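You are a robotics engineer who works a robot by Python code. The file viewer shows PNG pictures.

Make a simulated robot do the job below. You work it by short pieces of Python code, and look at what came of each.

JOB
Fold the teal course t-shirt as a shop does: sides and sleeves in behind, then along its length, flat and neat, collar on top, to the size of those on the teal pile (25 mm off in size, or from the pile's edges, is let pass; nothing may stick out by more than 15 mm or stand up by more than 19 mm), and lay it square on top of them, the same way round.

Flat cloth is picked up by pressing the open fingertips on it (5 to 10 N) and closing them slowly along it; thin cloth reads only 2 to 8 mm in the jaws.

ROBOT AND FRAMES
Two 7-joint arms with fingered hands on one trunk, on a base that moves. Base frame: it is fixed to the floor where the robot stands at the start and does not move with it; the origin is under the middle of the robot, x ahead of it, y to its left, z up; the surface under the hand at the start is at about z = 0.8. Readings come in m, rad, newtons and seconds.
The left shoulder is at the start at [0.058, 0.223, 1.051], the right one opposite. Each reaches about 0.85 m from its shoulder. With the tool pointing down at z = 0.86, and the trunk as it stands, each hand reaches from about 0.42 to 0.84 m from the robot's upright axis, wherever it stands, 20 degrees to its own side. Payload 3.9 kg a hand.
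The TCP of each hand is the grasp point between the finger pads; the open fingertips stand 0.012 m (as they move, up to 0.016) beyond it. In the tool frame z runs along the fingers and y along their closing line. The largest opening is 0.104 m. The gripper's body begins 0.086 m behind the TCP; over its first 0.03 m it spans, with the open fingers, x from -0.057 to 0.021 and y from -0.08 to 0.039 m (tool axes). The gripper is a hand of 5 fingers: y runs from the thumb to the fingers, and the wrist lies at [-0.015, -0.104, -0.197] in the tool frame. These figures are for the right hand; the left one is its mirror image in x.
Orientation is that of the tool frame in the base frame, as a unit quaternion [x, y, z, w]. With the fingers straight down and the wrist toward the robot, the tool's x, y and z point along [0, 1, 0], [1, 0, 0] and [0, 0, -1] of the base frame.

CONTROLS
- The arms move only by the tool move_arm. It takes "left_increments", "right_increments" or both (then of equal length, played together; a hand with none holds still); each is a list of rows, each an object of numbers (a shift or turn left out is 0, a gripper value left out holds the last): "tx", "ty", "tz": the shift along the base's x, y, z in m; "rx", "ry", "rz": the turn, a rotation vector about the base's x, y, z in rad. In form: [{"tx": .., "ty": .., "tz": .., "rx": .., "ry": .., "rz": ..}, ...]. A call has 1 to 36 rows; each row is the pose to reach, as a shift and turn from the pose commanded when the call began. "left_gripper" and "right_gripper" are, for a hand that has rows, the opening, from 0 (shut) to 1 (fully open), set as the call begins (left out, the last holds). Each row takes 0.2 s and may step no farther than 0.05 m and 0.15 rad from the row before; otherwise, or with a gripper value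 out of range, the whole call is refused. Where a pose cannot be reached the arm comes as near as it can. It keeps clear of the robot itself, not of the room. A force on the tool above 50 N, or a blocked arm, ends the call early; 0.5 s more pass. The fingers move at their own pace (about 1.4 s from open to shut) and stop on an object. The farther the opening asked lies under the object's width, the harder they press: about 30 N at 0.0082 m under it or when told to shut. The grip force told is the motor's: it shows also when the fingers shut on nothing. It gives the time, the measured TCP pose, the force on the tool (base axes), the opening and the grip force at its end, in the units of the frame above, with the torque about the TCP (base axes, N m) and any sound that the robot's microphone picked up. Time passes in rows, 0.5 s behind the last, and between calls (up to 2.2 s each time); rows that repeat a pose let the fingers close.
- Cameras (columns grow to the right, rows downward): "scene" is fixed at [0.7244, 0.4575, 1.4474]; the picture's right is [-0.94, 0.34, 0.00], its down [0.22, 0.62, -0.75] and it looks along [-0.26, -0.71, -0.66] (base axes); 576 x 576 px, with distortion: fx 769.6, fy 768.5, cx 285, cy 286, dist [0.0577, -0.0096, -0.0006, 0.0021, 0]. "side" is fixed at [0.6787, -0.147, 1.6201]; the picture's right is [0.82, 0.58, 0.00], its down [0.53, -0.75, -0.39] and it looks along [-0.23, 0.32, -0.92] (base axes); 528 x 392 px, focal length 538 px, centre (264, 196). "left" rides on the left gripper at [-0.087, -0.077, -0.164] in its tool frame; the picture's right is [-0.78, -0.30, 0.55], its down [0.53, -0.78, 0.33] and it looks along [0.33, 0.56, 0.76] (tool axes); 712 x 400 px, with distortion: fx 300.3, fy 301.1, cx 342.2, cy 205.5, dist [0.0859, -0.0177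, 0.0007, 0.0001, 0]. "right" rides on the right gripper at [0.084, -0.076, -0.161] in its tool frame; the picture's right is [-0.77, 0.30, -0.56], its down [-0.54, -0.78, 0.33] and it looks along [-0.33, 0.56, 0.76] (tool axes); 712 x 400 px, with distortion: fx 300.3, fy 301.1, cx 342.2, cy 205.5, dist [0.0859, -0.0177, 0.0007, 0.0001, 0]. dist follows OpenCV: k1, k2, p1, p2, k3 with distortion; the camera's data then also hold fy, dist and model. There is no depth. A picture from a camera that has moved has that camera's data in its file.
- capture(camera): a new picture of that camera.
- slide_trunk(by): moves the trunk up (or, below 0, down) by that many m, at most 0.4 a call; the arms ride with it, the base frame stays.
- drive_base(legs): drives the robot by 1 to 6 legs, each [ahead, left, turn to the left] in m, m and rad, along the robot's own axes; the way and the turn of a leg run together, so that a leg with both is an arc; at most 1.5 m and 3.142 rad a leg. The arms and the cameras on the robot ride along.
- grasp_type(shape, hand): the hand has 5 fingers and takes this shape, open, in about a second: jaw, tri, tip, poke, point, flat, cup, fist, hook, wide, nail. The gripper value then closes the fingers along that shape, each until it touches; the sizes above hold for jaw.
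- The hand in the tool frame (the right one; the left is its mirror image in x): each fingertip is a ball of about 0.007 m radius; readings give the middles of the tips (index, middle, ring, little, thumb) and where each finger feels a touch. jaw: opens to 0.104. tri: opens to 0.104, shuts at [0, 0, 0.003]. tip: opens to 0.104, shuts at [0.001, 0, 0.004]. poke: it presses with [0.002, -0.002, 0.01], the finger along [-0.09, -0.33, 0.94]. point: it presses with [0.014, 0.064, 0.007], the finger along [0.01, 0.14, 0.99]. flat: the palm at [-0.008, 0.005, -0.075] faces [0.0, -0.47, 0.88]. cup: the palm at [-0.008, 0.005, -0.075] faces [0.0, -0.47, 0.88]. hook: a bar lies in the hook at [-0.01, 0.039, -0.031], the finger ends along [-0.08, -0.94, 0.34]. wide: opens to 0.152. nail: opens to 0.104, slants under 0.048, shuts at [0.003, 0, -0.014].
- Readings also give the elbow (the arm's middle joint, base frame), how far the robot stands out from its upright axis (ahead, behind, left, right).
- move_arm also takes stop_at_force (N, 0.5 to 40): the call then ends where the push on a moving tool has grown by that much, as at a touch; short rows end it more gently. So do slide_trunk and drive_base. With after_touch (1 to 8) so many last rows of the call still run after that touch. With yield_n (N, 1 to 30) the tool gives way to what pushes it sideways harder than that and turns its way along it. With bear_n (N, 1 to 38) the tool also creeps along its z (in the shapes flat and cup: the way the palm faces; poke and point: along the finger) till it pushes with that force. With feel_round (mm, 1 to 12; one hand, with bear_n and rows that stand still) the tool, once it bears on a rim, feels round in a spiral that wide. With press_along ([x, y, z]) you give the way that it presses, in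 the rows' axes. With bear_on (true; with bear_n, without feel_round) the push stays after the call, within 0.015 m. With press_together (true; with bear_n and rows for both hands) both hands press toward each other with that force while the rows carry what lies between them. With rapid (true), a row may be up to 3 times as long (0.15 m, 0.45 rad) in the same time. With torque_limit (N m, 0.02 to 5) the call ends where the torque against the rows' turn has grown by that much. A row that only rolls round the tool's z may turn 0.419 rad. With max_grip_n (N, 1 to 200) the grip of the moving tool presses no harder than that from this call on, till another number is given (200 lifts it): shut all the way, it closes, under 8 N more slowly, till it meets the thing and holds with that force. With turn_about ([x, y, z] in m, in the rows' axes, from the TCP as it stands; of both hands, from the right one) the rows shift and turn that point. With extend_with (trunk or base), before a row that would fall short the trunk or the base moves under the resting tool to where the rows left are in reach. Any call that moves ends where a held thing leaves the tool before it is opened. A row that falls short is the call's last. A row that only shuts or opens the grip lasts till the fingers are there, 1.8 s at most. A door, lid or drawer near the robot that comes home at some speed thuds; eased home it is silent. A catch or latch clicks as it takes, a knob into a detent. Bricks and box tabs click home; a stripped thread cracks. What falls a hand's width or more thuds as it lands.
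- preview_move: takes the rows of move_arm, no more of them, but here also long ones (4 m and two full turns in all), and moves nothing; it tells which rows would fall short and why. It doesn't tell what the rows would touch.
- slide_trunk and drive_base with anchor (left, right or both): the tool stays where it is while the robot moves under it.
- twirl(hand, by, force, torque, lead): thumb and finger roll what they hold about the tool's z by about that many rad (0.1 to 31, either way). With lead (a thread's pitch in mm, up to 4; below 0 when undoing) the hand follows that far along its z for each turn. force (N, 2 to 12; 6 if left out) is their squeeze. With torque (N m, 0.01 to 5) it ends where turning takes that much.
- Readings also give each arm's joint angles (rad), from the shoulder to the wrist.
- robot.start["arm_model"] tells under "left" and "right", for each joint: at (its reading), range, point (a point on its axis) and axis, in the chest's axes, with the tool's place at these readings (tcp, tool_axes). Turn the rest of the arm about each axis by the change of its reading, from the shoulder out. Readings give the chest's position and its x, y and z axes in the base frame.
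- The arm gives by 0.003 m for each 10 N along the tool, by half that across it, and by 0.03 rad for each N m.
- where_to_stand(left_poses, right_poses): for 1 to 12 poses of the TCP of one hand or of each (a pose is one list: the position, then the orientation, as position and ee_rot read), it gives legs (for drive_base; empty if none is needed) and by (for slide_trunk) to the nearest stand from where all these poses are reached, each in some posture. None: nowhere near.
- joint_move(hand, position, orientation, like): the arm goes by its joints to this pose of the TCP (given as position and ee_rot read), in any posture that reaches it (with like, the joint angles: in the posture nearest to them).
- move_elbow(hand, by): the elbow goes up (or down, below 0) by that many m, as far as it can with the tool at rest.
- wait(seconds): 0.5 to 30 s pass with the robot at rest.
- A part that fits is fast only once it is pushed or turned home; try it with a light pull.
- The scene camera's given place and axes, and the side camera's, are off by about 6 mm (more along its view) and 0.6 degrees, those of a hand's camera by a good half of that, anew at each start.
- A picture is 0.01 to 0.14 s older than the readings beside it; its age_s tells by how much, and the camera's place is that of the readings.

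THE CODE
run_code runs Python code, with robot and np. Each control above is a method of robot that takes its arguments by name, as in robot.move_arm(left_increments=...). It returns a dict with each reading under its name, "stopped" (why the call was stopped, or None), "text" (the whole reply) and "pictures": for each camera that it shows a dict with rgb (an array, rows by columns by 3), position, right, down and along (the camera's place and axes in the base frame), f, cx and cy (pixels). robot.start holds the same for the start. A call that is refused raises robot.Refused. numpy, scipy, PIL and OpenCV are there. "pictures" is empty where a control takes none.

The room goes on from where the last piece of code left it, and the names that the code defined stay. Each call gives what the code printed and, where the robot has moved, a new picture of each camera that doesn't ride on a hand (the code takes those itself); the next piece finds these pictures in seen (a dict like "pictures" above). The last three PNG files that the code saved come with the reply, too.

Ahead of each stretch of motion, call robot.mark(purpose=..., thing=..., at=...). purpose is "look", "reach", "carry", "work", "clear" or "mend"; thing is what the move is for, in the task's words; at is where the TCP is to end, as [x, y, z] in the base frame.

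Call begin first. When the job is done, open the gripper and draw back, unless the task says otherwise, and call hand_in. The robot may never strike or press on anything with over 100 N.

Request:
begin()

```text
The code runs in /workdir/runs/start0.
time_s: 0.0
left_position: [0.4263, 0.213, 1.0184]
left_ee_rot: [0.708, 0.706, 0.001, 0.001]
left_wrist_force: [0.0, 0.0, 0.0]
left_torque: [0.0, 0.0, 0.0]
left_opening: 0.1037
left_grasp_force: 0.1
left_shape: jaw
left_fingertips: [[-0.0062, 0.0582, 0.0037], [0.0112, 0.0585, 0.0038], [0.0279, 0.0603, 0.0006], [0.0431, 0.0571, -0.0194], [-0.0008, -0.059, 0.0027]]
left_joint angles: [1.583, 0.866, -0.705, 2.244, 1.283, -2.011, 1.093]
left_elbow: [0.28, 0.464, 1.031]
right_position: [0.5178, -0.1642, 1.1047]
right_ee_rot: [0.708, 0.707, 0.0, 0.0]
right_wrist_force: [0.0, 0.0, 0.0]
right_torque: [0.0, 0.0, 0.0]
right_opening: 0.1037
right_grasp_force: 0.0
right_shape: jaw
right_fingertips: [[0.0057, 0.0587, 0.0028], [-0.0111, 0.0592, 0.0036], [-0.0284, 0.0585, -0.0001], [-0.0436, 0.057, -0.0194], [-0.0007, -0.0594, 0.0024]]
right_joint angles: [1.923, 0.62, -0.963, 1.744, -1.906, 1.936, -2.194]
right_elbow: [0.327, -0.4, 1.113]
trunk travel left (down, up): [-0.175, 0.216]
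robot x, y, heading: [-0.0002, 0.0009, -0.0]
stands out: [0.59, 0.42, 0.54, 0.48]
chest position: [0.0204, 0.0004, 1.0567]
chest axes: [[0.9857, -0.0001, -0.1685], [0.0, 1.0, -0.0003], [0.1685, 0.0003, 0.9857]]
at 0 s; pictures: scene, side
```

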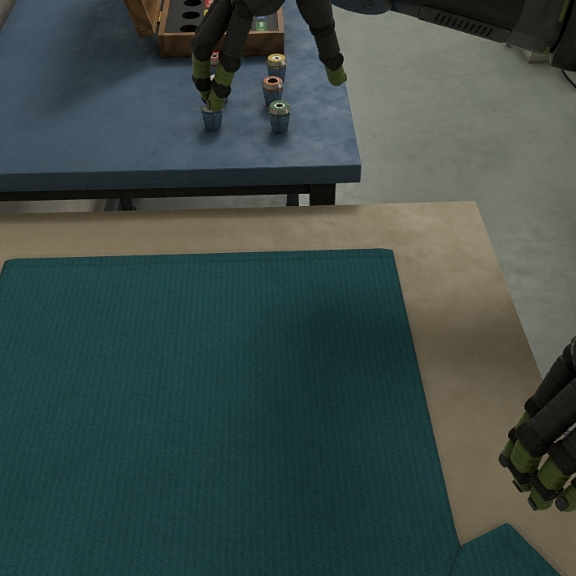

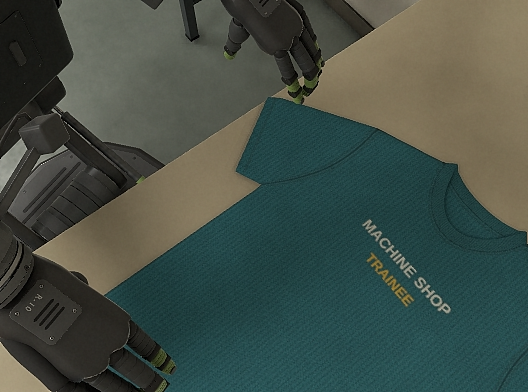

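```python
import numpy as np, cv2, json
from PIL import Image
print(robot.start.keys())
print(robot.start['arm_model'])
P={}
for c in ['left','right','scene','side']:
    r=robot.capture(camera=c)
    p=r['pictures'][c]; P[c]=p
    print(c,{k:v for k,v in p.items() if k!='rgb'})
    Image.fromarray(p['rgb']).save(f'{c}0.png')
Image.fromarray(P['left']['rgb']).resize((1424,800),Image.LANCZOS).save('l.png')
Image.fromarray(P['right']['rgb']).resize((1424,800),Image.LANCZOS).save('r.png')
```

```text
dict_keys(['stopped', 'text', 'time_s', 'left_position', 'left_ee_rot', 'left_wrist_force', 'left_torque', 'left_opening', 'left_grasp_force', 'left_shape', 'left_fingertips', 'left_joint angles', 'left_elbow', 'right_position', 'right_ee_rot', 'right_wrist_force', 'right_torque', 'right_opening', 'right_grasp_force', 'right_shape', 'right_fingertips', 'right_joint angles', 'right_elbow', 'trunk travel left (down, up)', 'robot x, y, heading', 'stands out', 'chest position', 'chest axes', 'pictures', 'arm_model'])
{'left': {'at': [1.58284, 0.86533, -0.70511, 2.24502, 1.28317, -2.01114, 1.0924], 'range': [[-1.15192, 2.96706], [-0.40143, 2.56563], [-2.56563, 2.56563], [0.03491, 2.51327], [-2.86234, 2.86234], [-2.00713, 2.00713], [-3.00197, 3.00197]], 'point': [[0.0378, 0.1532, 0.0004], [0.0378, 0.2227, 0.0004], [0.1016, 0.2975, 0.0014], [0.2599, 0.4637, 0.0189], [0.2734, 0.3926, 0.0861], [0.2677, 0.2273, 0.2083], [0.3078, 0.2273, 0.1707]], 'axis': [[0.0001, -1.0, -0.0003], [-0.014, -0.0003, 0.9999], [-0.6483, -0.7614, -0.0093], [0.5888, -0.4935, -0.6401], [0.0275, 0.8038, -0.5943], [-0.6076, -0.4586, -0.6484], [-0.7298, 0.0002, 0.6837]], 'slides': [False, False, False, False, False, False, False], 'tcp': [0.4044, 0.2123, 0.0319], 'tool_axes': [[0.0014, 1.0, 0.0013], [0.9852, -0.0016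, 0.1714], [0.1714, 0.001, -0.9852]]}, 'right': {'at': [1.92283, 0.61872, -0.96307, 1.74376, -1.90573, 1.93627, -2.19318], 'range': [[-1.15192, 2.96706], [-0.40143, 2.56563], [-2.56563, 2.56563], [0.03491, 2.51327], [-2.86234, 2.86234], [-2.00713, 2.00713], [-3.00197, 3.00197]], 'point': [[0.0379, -0.1539, 0.0003], [0.0379, -0.2234, 0.0003], [0.113, -0.2804, 0.028], [0.2932, -0.4001, 0.1068], [0.3201, -0.3358, 0.1769], [0.3434, -0.1799, 0.3089], [0.3835, -0.1799, 0.2712]], 'axis': [[0.0001, -1.0, -0.0003], [0.3467, 0.0003, -0.938], [0.7641, -0.5801, 0.2822], [-0.5953, -0.4654, 0.655], [0.1135, 0.7583, 0.6419], [-0.5557, 0.5841, -0.5917], [0.7286, -0.0006, -0.6849]], 'slides': [False, False, False, False, False, False, False], 'tcp': [0.4798, -0.165, 0.1322], 'tool_axes': [[0.0014, 1.0, 0.0006], [0.9855, -0.0015, 0.1697], [0.1697, 0.0003, -0.9855]]}}
left {'position': array([0.3491, 0.1258, 1.1814]), 'right': array([-0.297 , -0.7763, -0.5559]), 'down': array([-0.7755,  0.5358, -0.3339]), 'along': array([ 0.5572,  0.3319, -0.7612]), 'f': 300.3, 'cx': 342.2, 'cy': 205.5, 'fy': 301.1, 'dist': array([ 0.0859, -0.0177,  0.0007,  0.0001,  0.    ]), 'model': 'radial', 'age_s': 0.084}
right {'position': array([ 0.4422, -0.0797,  1.2646]), 'right': array([ 0.2963, -0.7761,  0.5567]), 'down': array([-0.7776, -0.5344, -0.3312]), 'along': array([ 0.5545, -0.3347, -0.7618]), 'f': 300.3, 'cx': 342.2, 'cy': 205.5, 'fy': 301.1, 'dist': array([ 0.0859, -0.0177,  0.0007,  0.0001,  0.    ]), 'model': 'radial', 'age_s': 0.114}
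scene {'position': array([0.7244, 0.4575, 1.4474]), 'right': array([-0.9405,  0.3398,  0.    ]), 'down': array([ 0.2244,  0.6213, -0.7507]), 'along': array([-0.2551, -0.7061, -0.6606]), 'f': 769.6, 'cx': 285.0, 'cy': 286.0, 'fy': 768.5, 'dist': array([ 0.0577, -0.0096, -0.0006,  0.0021,  0.    ]), 'model': 'radial', 'age_s': 0.105}
side {'position': array([ 0.6787, -0.147 ,  1.6201]), 'right': array([0.8175, 0.576 , 0.    ]), 'down': array([ 0.5295, -0.7515, -0.3937]), 'along': array([-0.2268,  0.3218, -0.9192]), 'f': 538.5, 'cx': 264.0, 'cy': 196.0, 'age_s': 0.085}
at 0 s; pictures: side0.png, l.png, r.png
```

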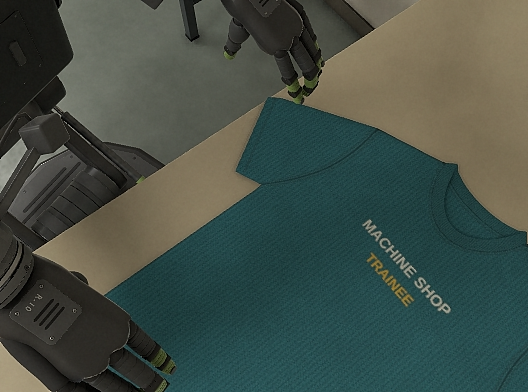

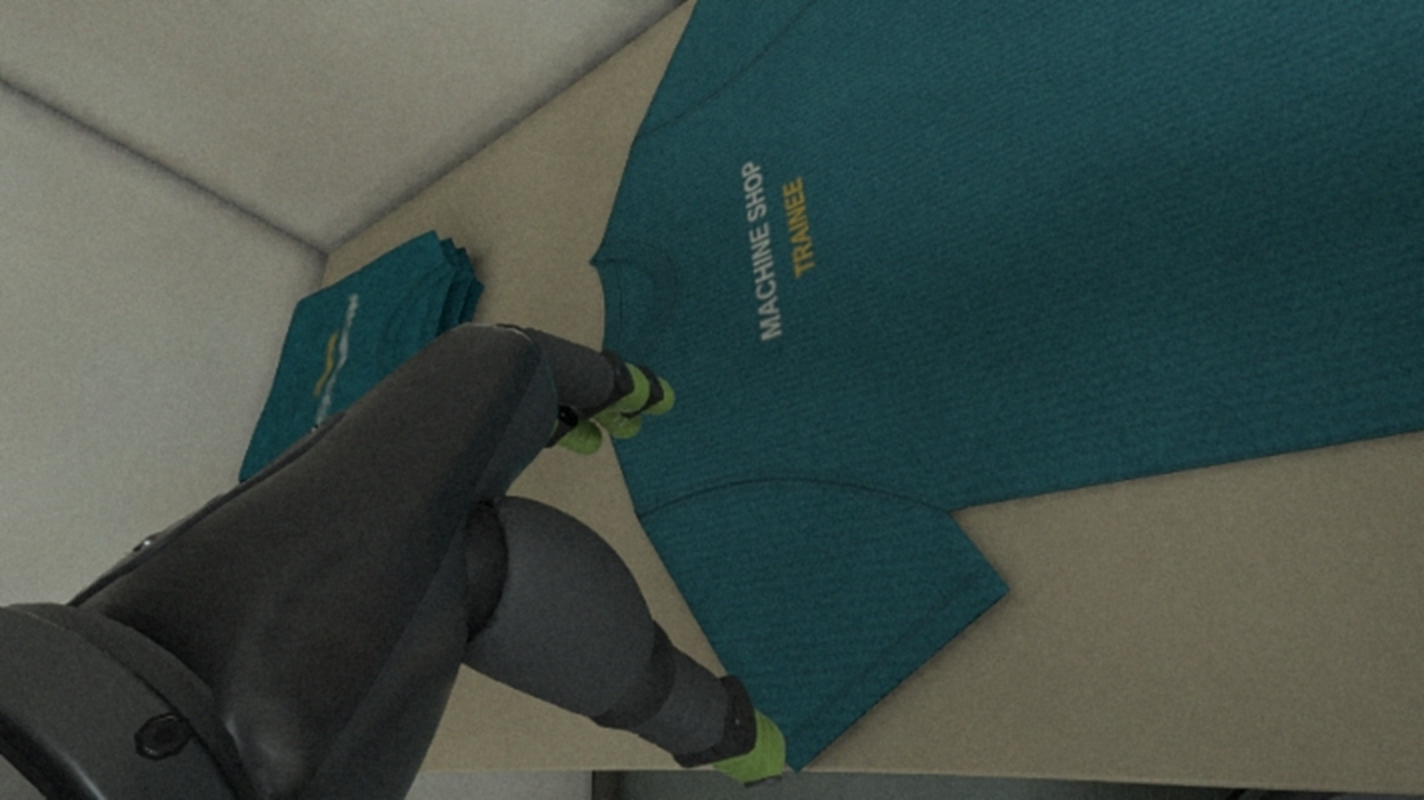

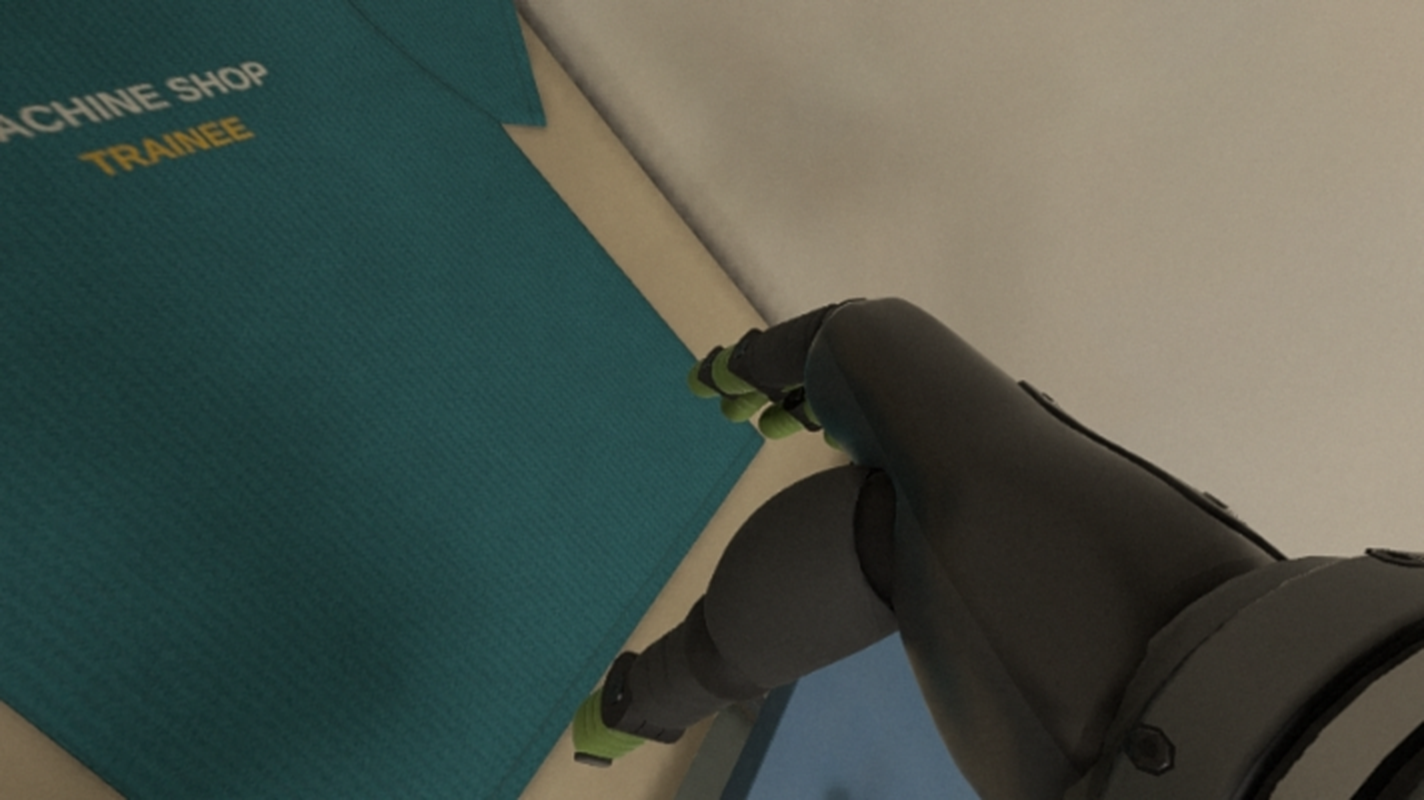

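```python
def proj(p,X):
    X=np.asarray(X,float); d=X-p['position']
    x=d@p['right']; y=d@p['down']; z=d@p['along']
    zz=np.where(z>1e-3,z,1e-3)
    a=x/zz;b=y/zz
    if 'dist' in p and p['dist'] is not None:
        k1,k2,p1,p2,k3=p['dist']; r2=a*a+b*b
        bad=r2>2.6
        f=1+k1*r2+k2*r2**2+k3*r2**3
        a,b=a*f+2*p1*a*b+p2*(r2+2*a*a), b*f+p1*(r2+2*b*b)+2*p2*a*b
        a=np.where(bad,1e3,a)
    u=p['f']*a+p['cx']; v=p.get('fy',p['f'])*b+p['cy']
    u=np.where(z>1e-3,u,-1e4)
    return np.stack([u,v],-1)
def ray(p,u,v):
    K=np.array([[p['f'],0,p['cx']],[0,p.get('fy',p['f']),p['cy']],[0,0,1]],float)
    D=np.array(p['dist'],float) if 'dist' in p else np.zeros(5)
    ab=cv2.undistortPointsIter(np.array([[[u,v]]],float),K,D,None,None,(3,50,1e-9))[0,0]
    d=p['right']*ab[0]+p['down']*ab[1]+p['along']
    return d/np.linalg.norm(d)
def back(p,u,v,z=0.8):
    d=ray(p,u,v); t=(z-p['position'][2])/d[2]
    return p['position']+t*d
def tri(obs):
    A=np.zeros((3,3));b=np.zeros(3)
    for p,u,v in obs:
        d=ray(p,u,v);M=np.eye(3)-np.outer(d,d);A+=M;b+=M@p['position']
    X=np.linalg.solve(A,b)
    return X,[np.round(proj(p,X)-[u,v],1) for p,u,v in obs]
def ortho(p,z=0.8,xr=(0.2,1.3),yr=(-0.5,1.1),s=900,grid=True,gain=1.5,step=0.1):
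    # up = +x, left = +y
    H=int((xr[1]-xr[0])*s);W=int((yr[1]-yr[0])*s)
    xs=xr[1]-(np.arange(H)+.5)/s; ys=yr[1]-(np.arange(W)+.5)/s
    X=np.stack([np.repeat(xs[:,None],W,1),np.repeat(ys[None],H,0),np.full((H,W),z)],-1)
    uv=proj(p,X).astype(np.float32)
    im=cv2.remap(p['rgb'],uv[...,0],uv[...,1],cv2.INTER_CUBIC)
    im=np.clip(im.astype(float)*gain,0,255).astype(np.uint8)
    if grid:
        o=im.copy()
        for x in np.arange(np.ceil(xr[0]/step)*step,xr[1],step):
            r=int((xr[1]-x)*s);cv2.line(o,(0,r),(W,r),(255,255,255),1);cv2.putText(im,f'{x:.2f}',(2,r-2),0,0.45,(255,255,0),1)
        for y in np.arange(np.ceil(yr[0]/step)*step,yr[1],step):
            c=int((yr[1]-y)*s);cv2.line(o,(c,0),(c,H),(255,255,255),1);cv2.putText(im,f'{y:.2f}',(c+2,12),0,0.45,(255,255,0),1)
        im=cv2.addWeighted(im,0.75,o,0.25,0)
    return im
def save(im,n): Image.fromarray(im).save(n)
save(ortho(P['left']),'ol.png');save(ortho(P['right']),'or.png')
a=ortho(P['side']);b=ortho(P['scene']);save(np.maximum(a,b),'os.png')
```

```text
at 0 s; pictures: ol.png, or.png, os.png
```

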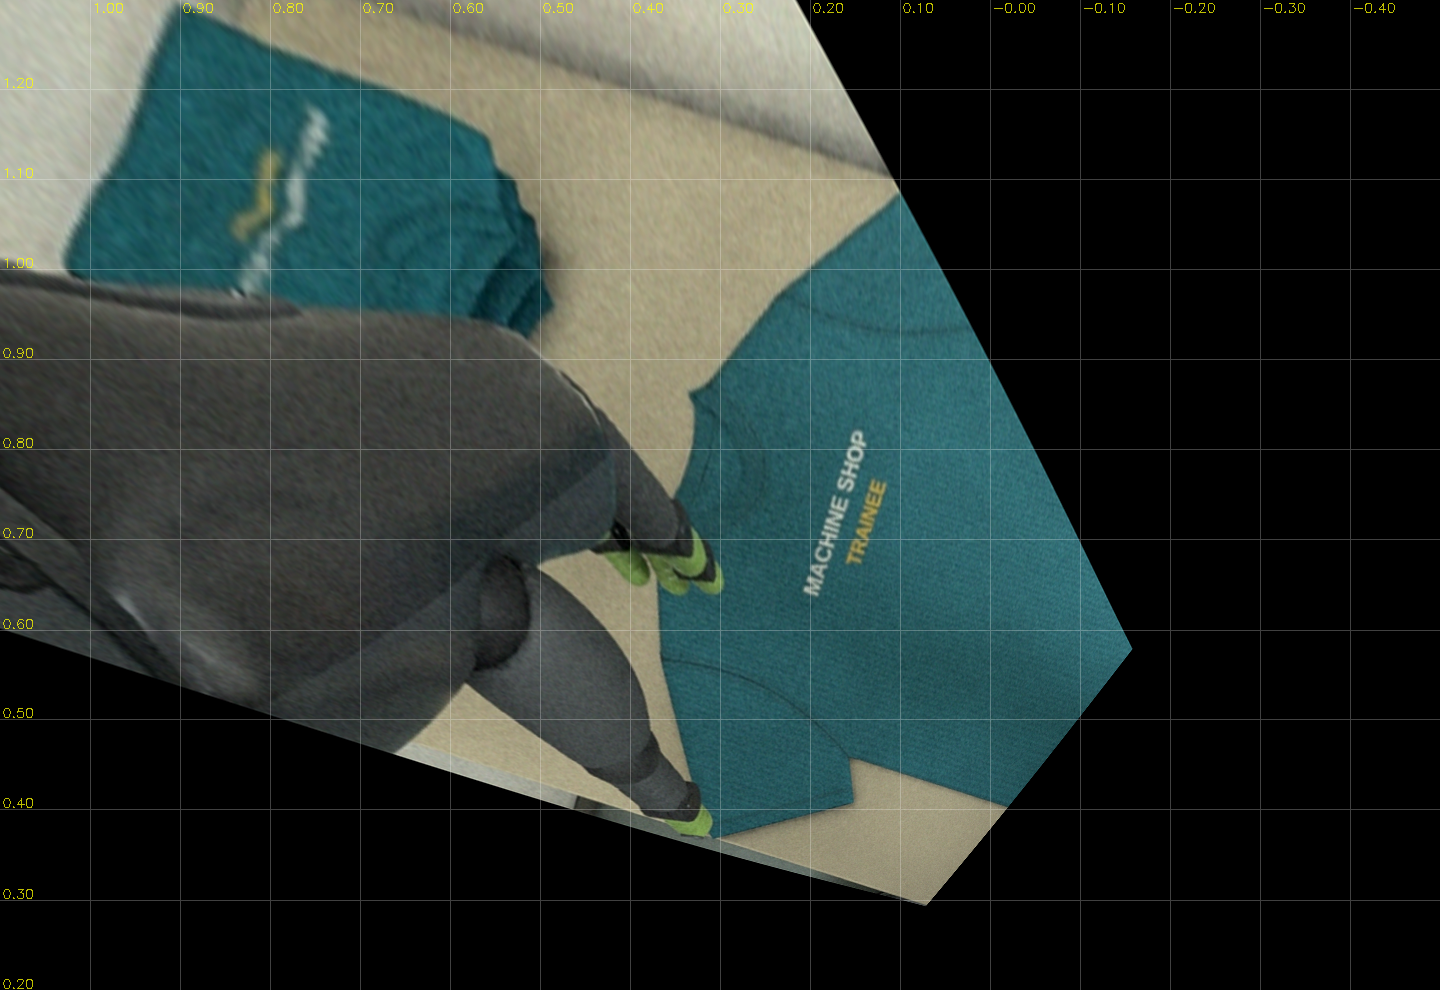

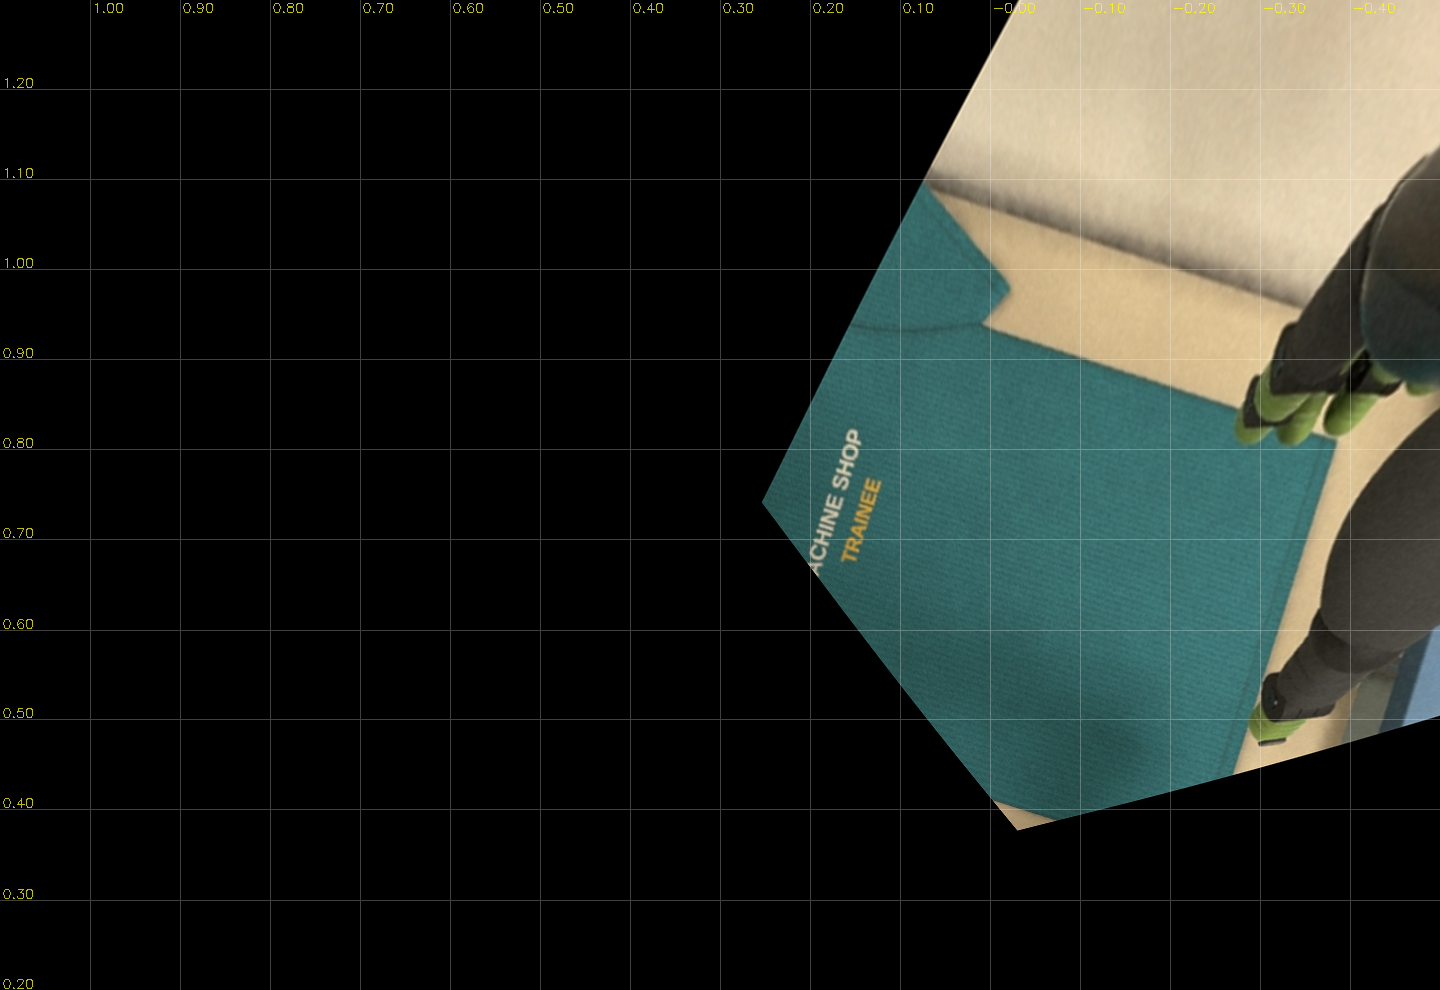

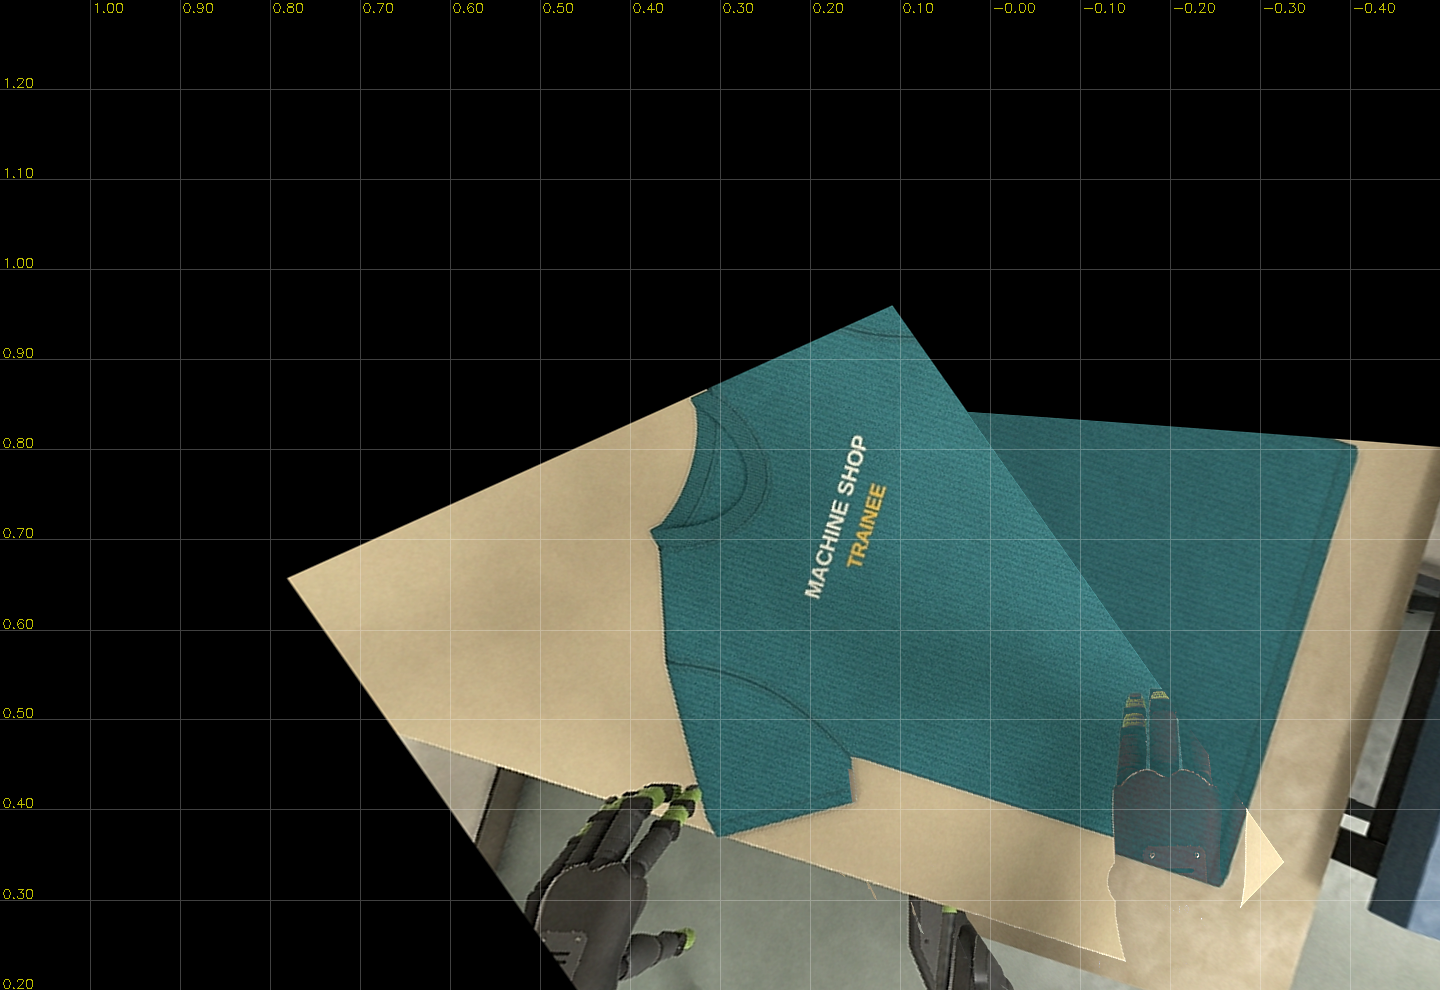

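```python
def crop(p,box,k,n,gain=1.6):
    im=np.clip(p['rgb'].astype(float)*gain,0,255).astype(np.uint8)
    x0,y0,x1,y1=box
    c=cv2.resize(im[y0:y1,x0:x1],None,fx=k,fy=k,interpolation=cv2.INTER_CUBIC)
    for x in range((x0//20+1)*20,x1,20):
        cv2.line(c,(int((x-x0+.5)*k),0),(int((x-x0+.5)*k),8),(255,255,0),1);cv2.putText(c,str(x),(int((x-x0)*k)-10,20),0,0.4,(255,255,0),1)
    for y in range((y0//20+1)*20,y1,20):
        cv2.line(c,(0,int((y-y0+.5)*k)),(8,int((y-y0+.5)*k)),(255,255,0),1);cv2.putText(c,str(y),(10,int((y-y0)*k)+6),0,0.4,(255,255,0),1)
    save(c,n)
crop(P['left'],(100,90,320,260),6,'c1.png',2.0)
crop(P['side'],(0,0,528,392),2,'c2.png',2.2)
L,R,S,C=P['left'],P['right'],P['side'],P['scene']
print('near armpit',tri([(L,475,256),(S,261,184),(C,461,545)]))
print('near sleeve low',tri([(L,504,295),(S,236,171),(C,508,523)]))
print('near sleeve tip',tri([(L,398,385),(S,268,97)]))
print('far hem',tri([(R,382,219),(C,6,260)]))
for n,p,u,v in [('near hem',C,392,249),('far hem',C,6,260),('far hem',R,382,219),('far armpit',R,251,61),('far sl low',R,273,63),('corner',L,163,126),('tabcorner',C,476,201),('tabfront',C,541,378),('tabfront',S,415,0),('tabfront',S,34,249),('tabfront',L,300,385),('tabfront',L,700,399),('back',L,340,2),('back',R,262,8),('back',R,383,162)]:
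    print(n,back(p,u,v).round(3))
print('floor',back(S,345,20,0),back(S,360,34,0),back(S,191,40,0),back(S,165,168,0.2),back(L,297,390,0))
```

```text
near armpit (array([0.45454575, 0.15671675, 0.802874  ]), [array([-0. ,  2.1]), array([-2. , -3.1]), array([-9.2,  0.3])])
near sleeve low (array([0.40520006, 0.15265576, 0.80469717]), [array([0.8, 2.2]), array([-2.2, -4.1]), array([-10.8,   1.3])])
near sleeve tip (array([0.36888641, 0.30736334, 0.79532883]), [array([ 1.6, -0.3]), array([ 0.7, -0.9])])
far hem (array([ 0.79772385, -0.37341396,  0.82211186]), [array([ 1.6, -0.6]), array([2., 2.])])
near hem [ 0.314 -0.257  0.8  ]
far hem [ 0.802 -0.408  0.8  ]
far hem [ 0.812 -0.385  0.8  ]
far armpit [0.943 0.008 0.8  ]
far sl low [ 0.979 -0.024  0.8  ]
corner [1.349 0.82  0.8  ]
tabcorner [ 0.151 -0.316  0.8  ]
tabfront [0.259 0.008 0.8  ]
tabfront [0.478 0.653 0.8  ]
tabfront [ 0.23  -0.145  0.8  ]
tabfront [0.414 0.451 0.8  ]
tabfront [0.295 0.077 0.8  ]
back [1.105 0.116 0.8  ]
back [1.091 0.057 0.8  ]
back [ 0.956 -0.344  0.8  ]
floor [ 1.11238756e-01  1.19342041e+00 -2.22044605e-16] [0.19241504 1.1692198  0.        ] [-0.30930833  0.78146132  0.        ] [0.03934461 0.25590074 0.2       ] [0.53692847 1.1529875  0.        ]
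at 0 s; pictures: c1.png, c2.png
```

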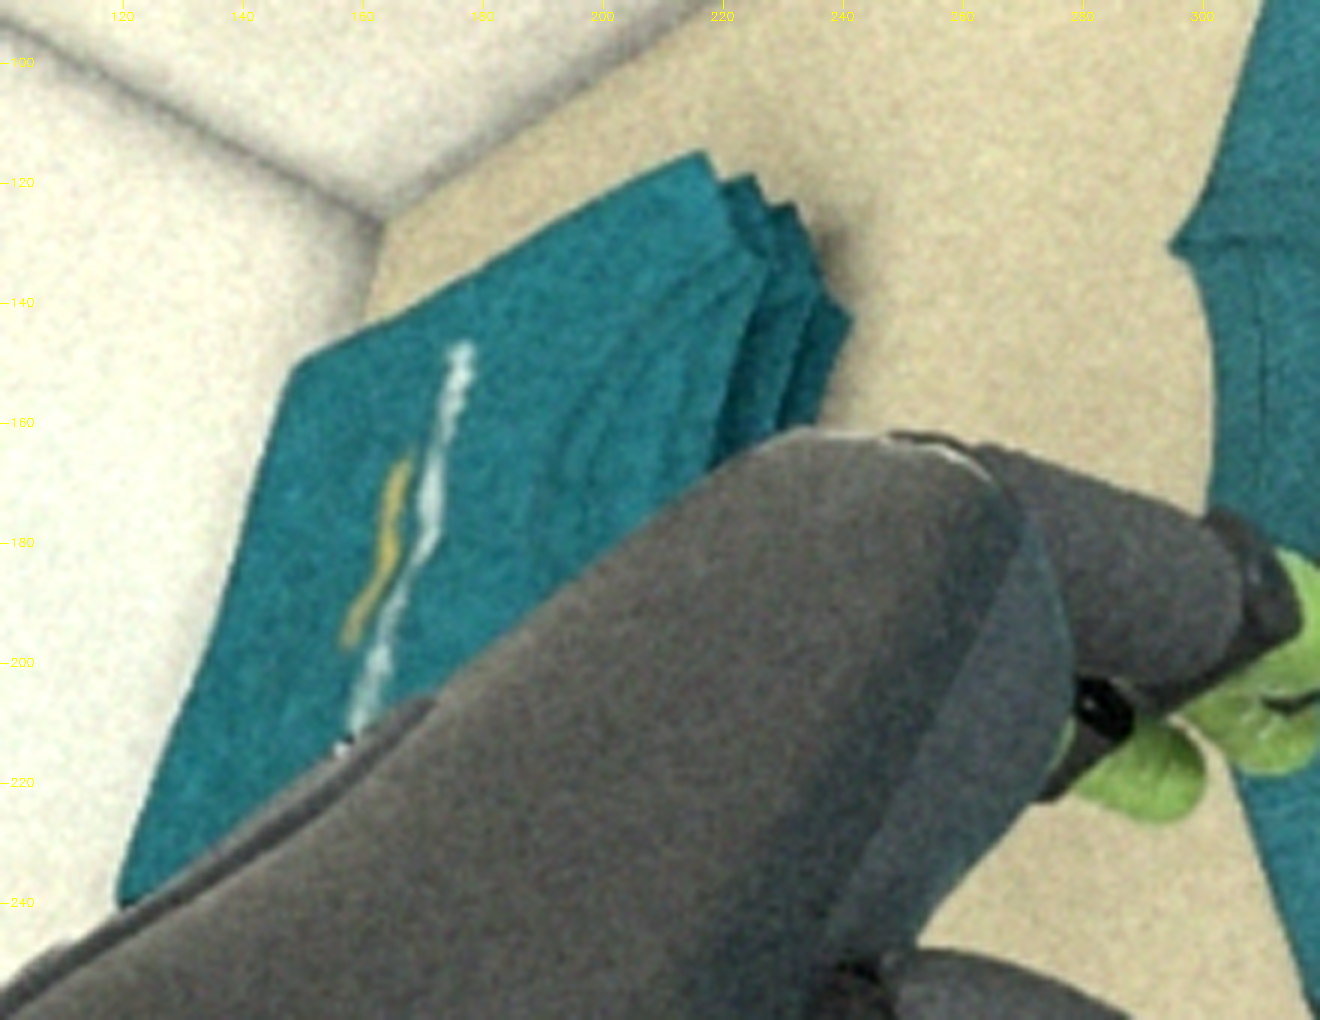

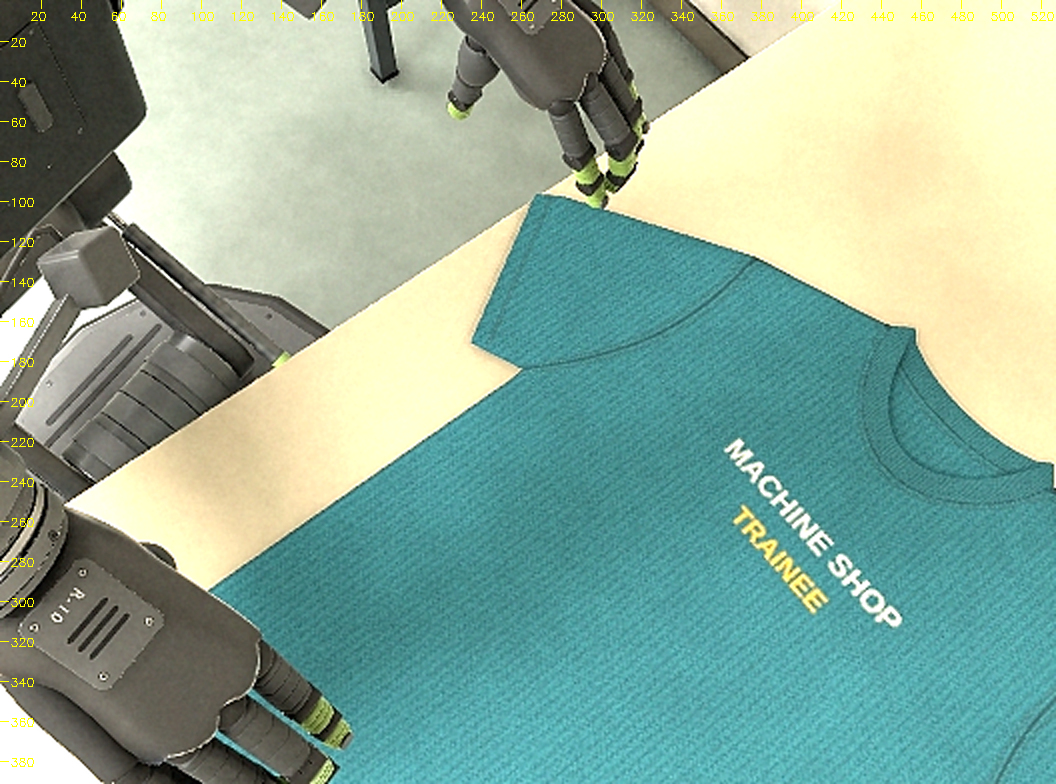

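```python
from scipy.spatial.transform import Rotation as Rot
TH=np.radians(17.4)
RT=Rot.from_euler('z',-TH).as_matrix()  # table->base
def T2B(p): return RT@np.asarray(p,float)
def B2T(p): return RT.T@np.asarray(p,float)
def camT(p):
    q=dict(p)
    for k in ['position','right','down','along']: q[k]=B2T(p[k])
    return q
LT,RTc,ST,CT=[camT(x) for x in (L,R,S,C)]
kw=dict(xr=(0.2,1.15),yr=(-0.35,0.7),s=1200,step=0.05)
a=ortho(LT,**kw);b=ortho(RTc,**kw);
save(np.where(b.sum(-1,keepdims=True)>250,b,a),'o1.png')
a=ortho(ST,**kw);b=ortho(CT,**kw);save(np.maximum(a,b),'o2.png')
save(ortho(LT,z=0.85,xr=(0.4,1.15),yr=(0.5,1.3),s=1200,step=0.05),'o3.png')
for n,p,u,v in [('corner',LT,163,126),('floorwall',ST,345,20),('floorwall',LT,297,390),('leg',ST,191,40)]:
    print(n,back(p,u,v).round(3),back(p,u,v,0).round(3))
for z in [0.8,0.82,0.84,0.85,0.86,0.87]:
    print(z,[back(LT,u,v,z)[:2].round(3) for u,v in [(217,115),(149,150),(119,240),(224,119),(232,124),(241,142),(227,133),(176,147),(158,214)]])
```

```text
corner [1.042 1.186 0.8  ] [2.609 3.202 0.   ]
floorwall [0.215 0.624 0.8  ] [-0.251  1.172 -0.   ]
floorwall [0.254 0.559 0.8  ] [0.168 1.261 0.   ]
leg [0.074 0.362 0.8  ] [-0.529  0.653  0.   ]
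0.8 [array([0.925, 0.872]), array([0.967, 1.245]), array([0.648, 1.278]), array([0.891, 0.836]), array([0.854, 0.798]), array([0.775, 0.752]), array([0.833, 0.814]), array([0.9  , 1.066]), array([0.677, 1.082])]
0.82 [array([0.892, 0.838]), array([0.932, 1.192]), array([0.63 , 1.223]), array([0.86 , 0.804]), array([0.825, 0.768]), array([0.75 , 0.725]), array([0.805, 0.784]), array([0.868, 1.022]), array([0.657, 1.037])]
0.84 [array([0.859, 0.804]), array([0.897, 1.138]), array([0.611, 1.168]), array([0.829, 0.772]), array([0.796, 0.737]), array([0.725, 0.697]), array([0.777, 0.753]), array([0.837, 0.978]), array([0.637, 0.992])]
0.85 [array([0.842, 0.787]), array([0.879, 1.111]), array([0.602, 1.14 ]), array([0.813, 0.756]), array([0.781, 0.722]), array([0.712, 0.683]), array([0.763, 0.737]), array([0.821, 0.956]), array([0.627, 0.969])]
0.86 [array([0.826, 0.77 ]), array([0.861, 1.084]), array([0.593, 1.113]), array([0.798, 0.74 ]), array([0.767, 0.707]), array([0.7  , 0.669]), array([0.748, 0.722]), array([0.805, 0.934]), array([0.617, 0.947])]
0.87 [array([0.809, 0.753]), array([0.844, 1.058]), array([0.583, 1.085]), array([0.782, 0.724]), array([0.752, 0.692]), array([0.687, 0.656]), array([0.734, 0.706]), array([0.789, 0.911]), array([0.607, 0.924])]
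at 0 s; pictures: o1.png, o2.png, o3.png
```

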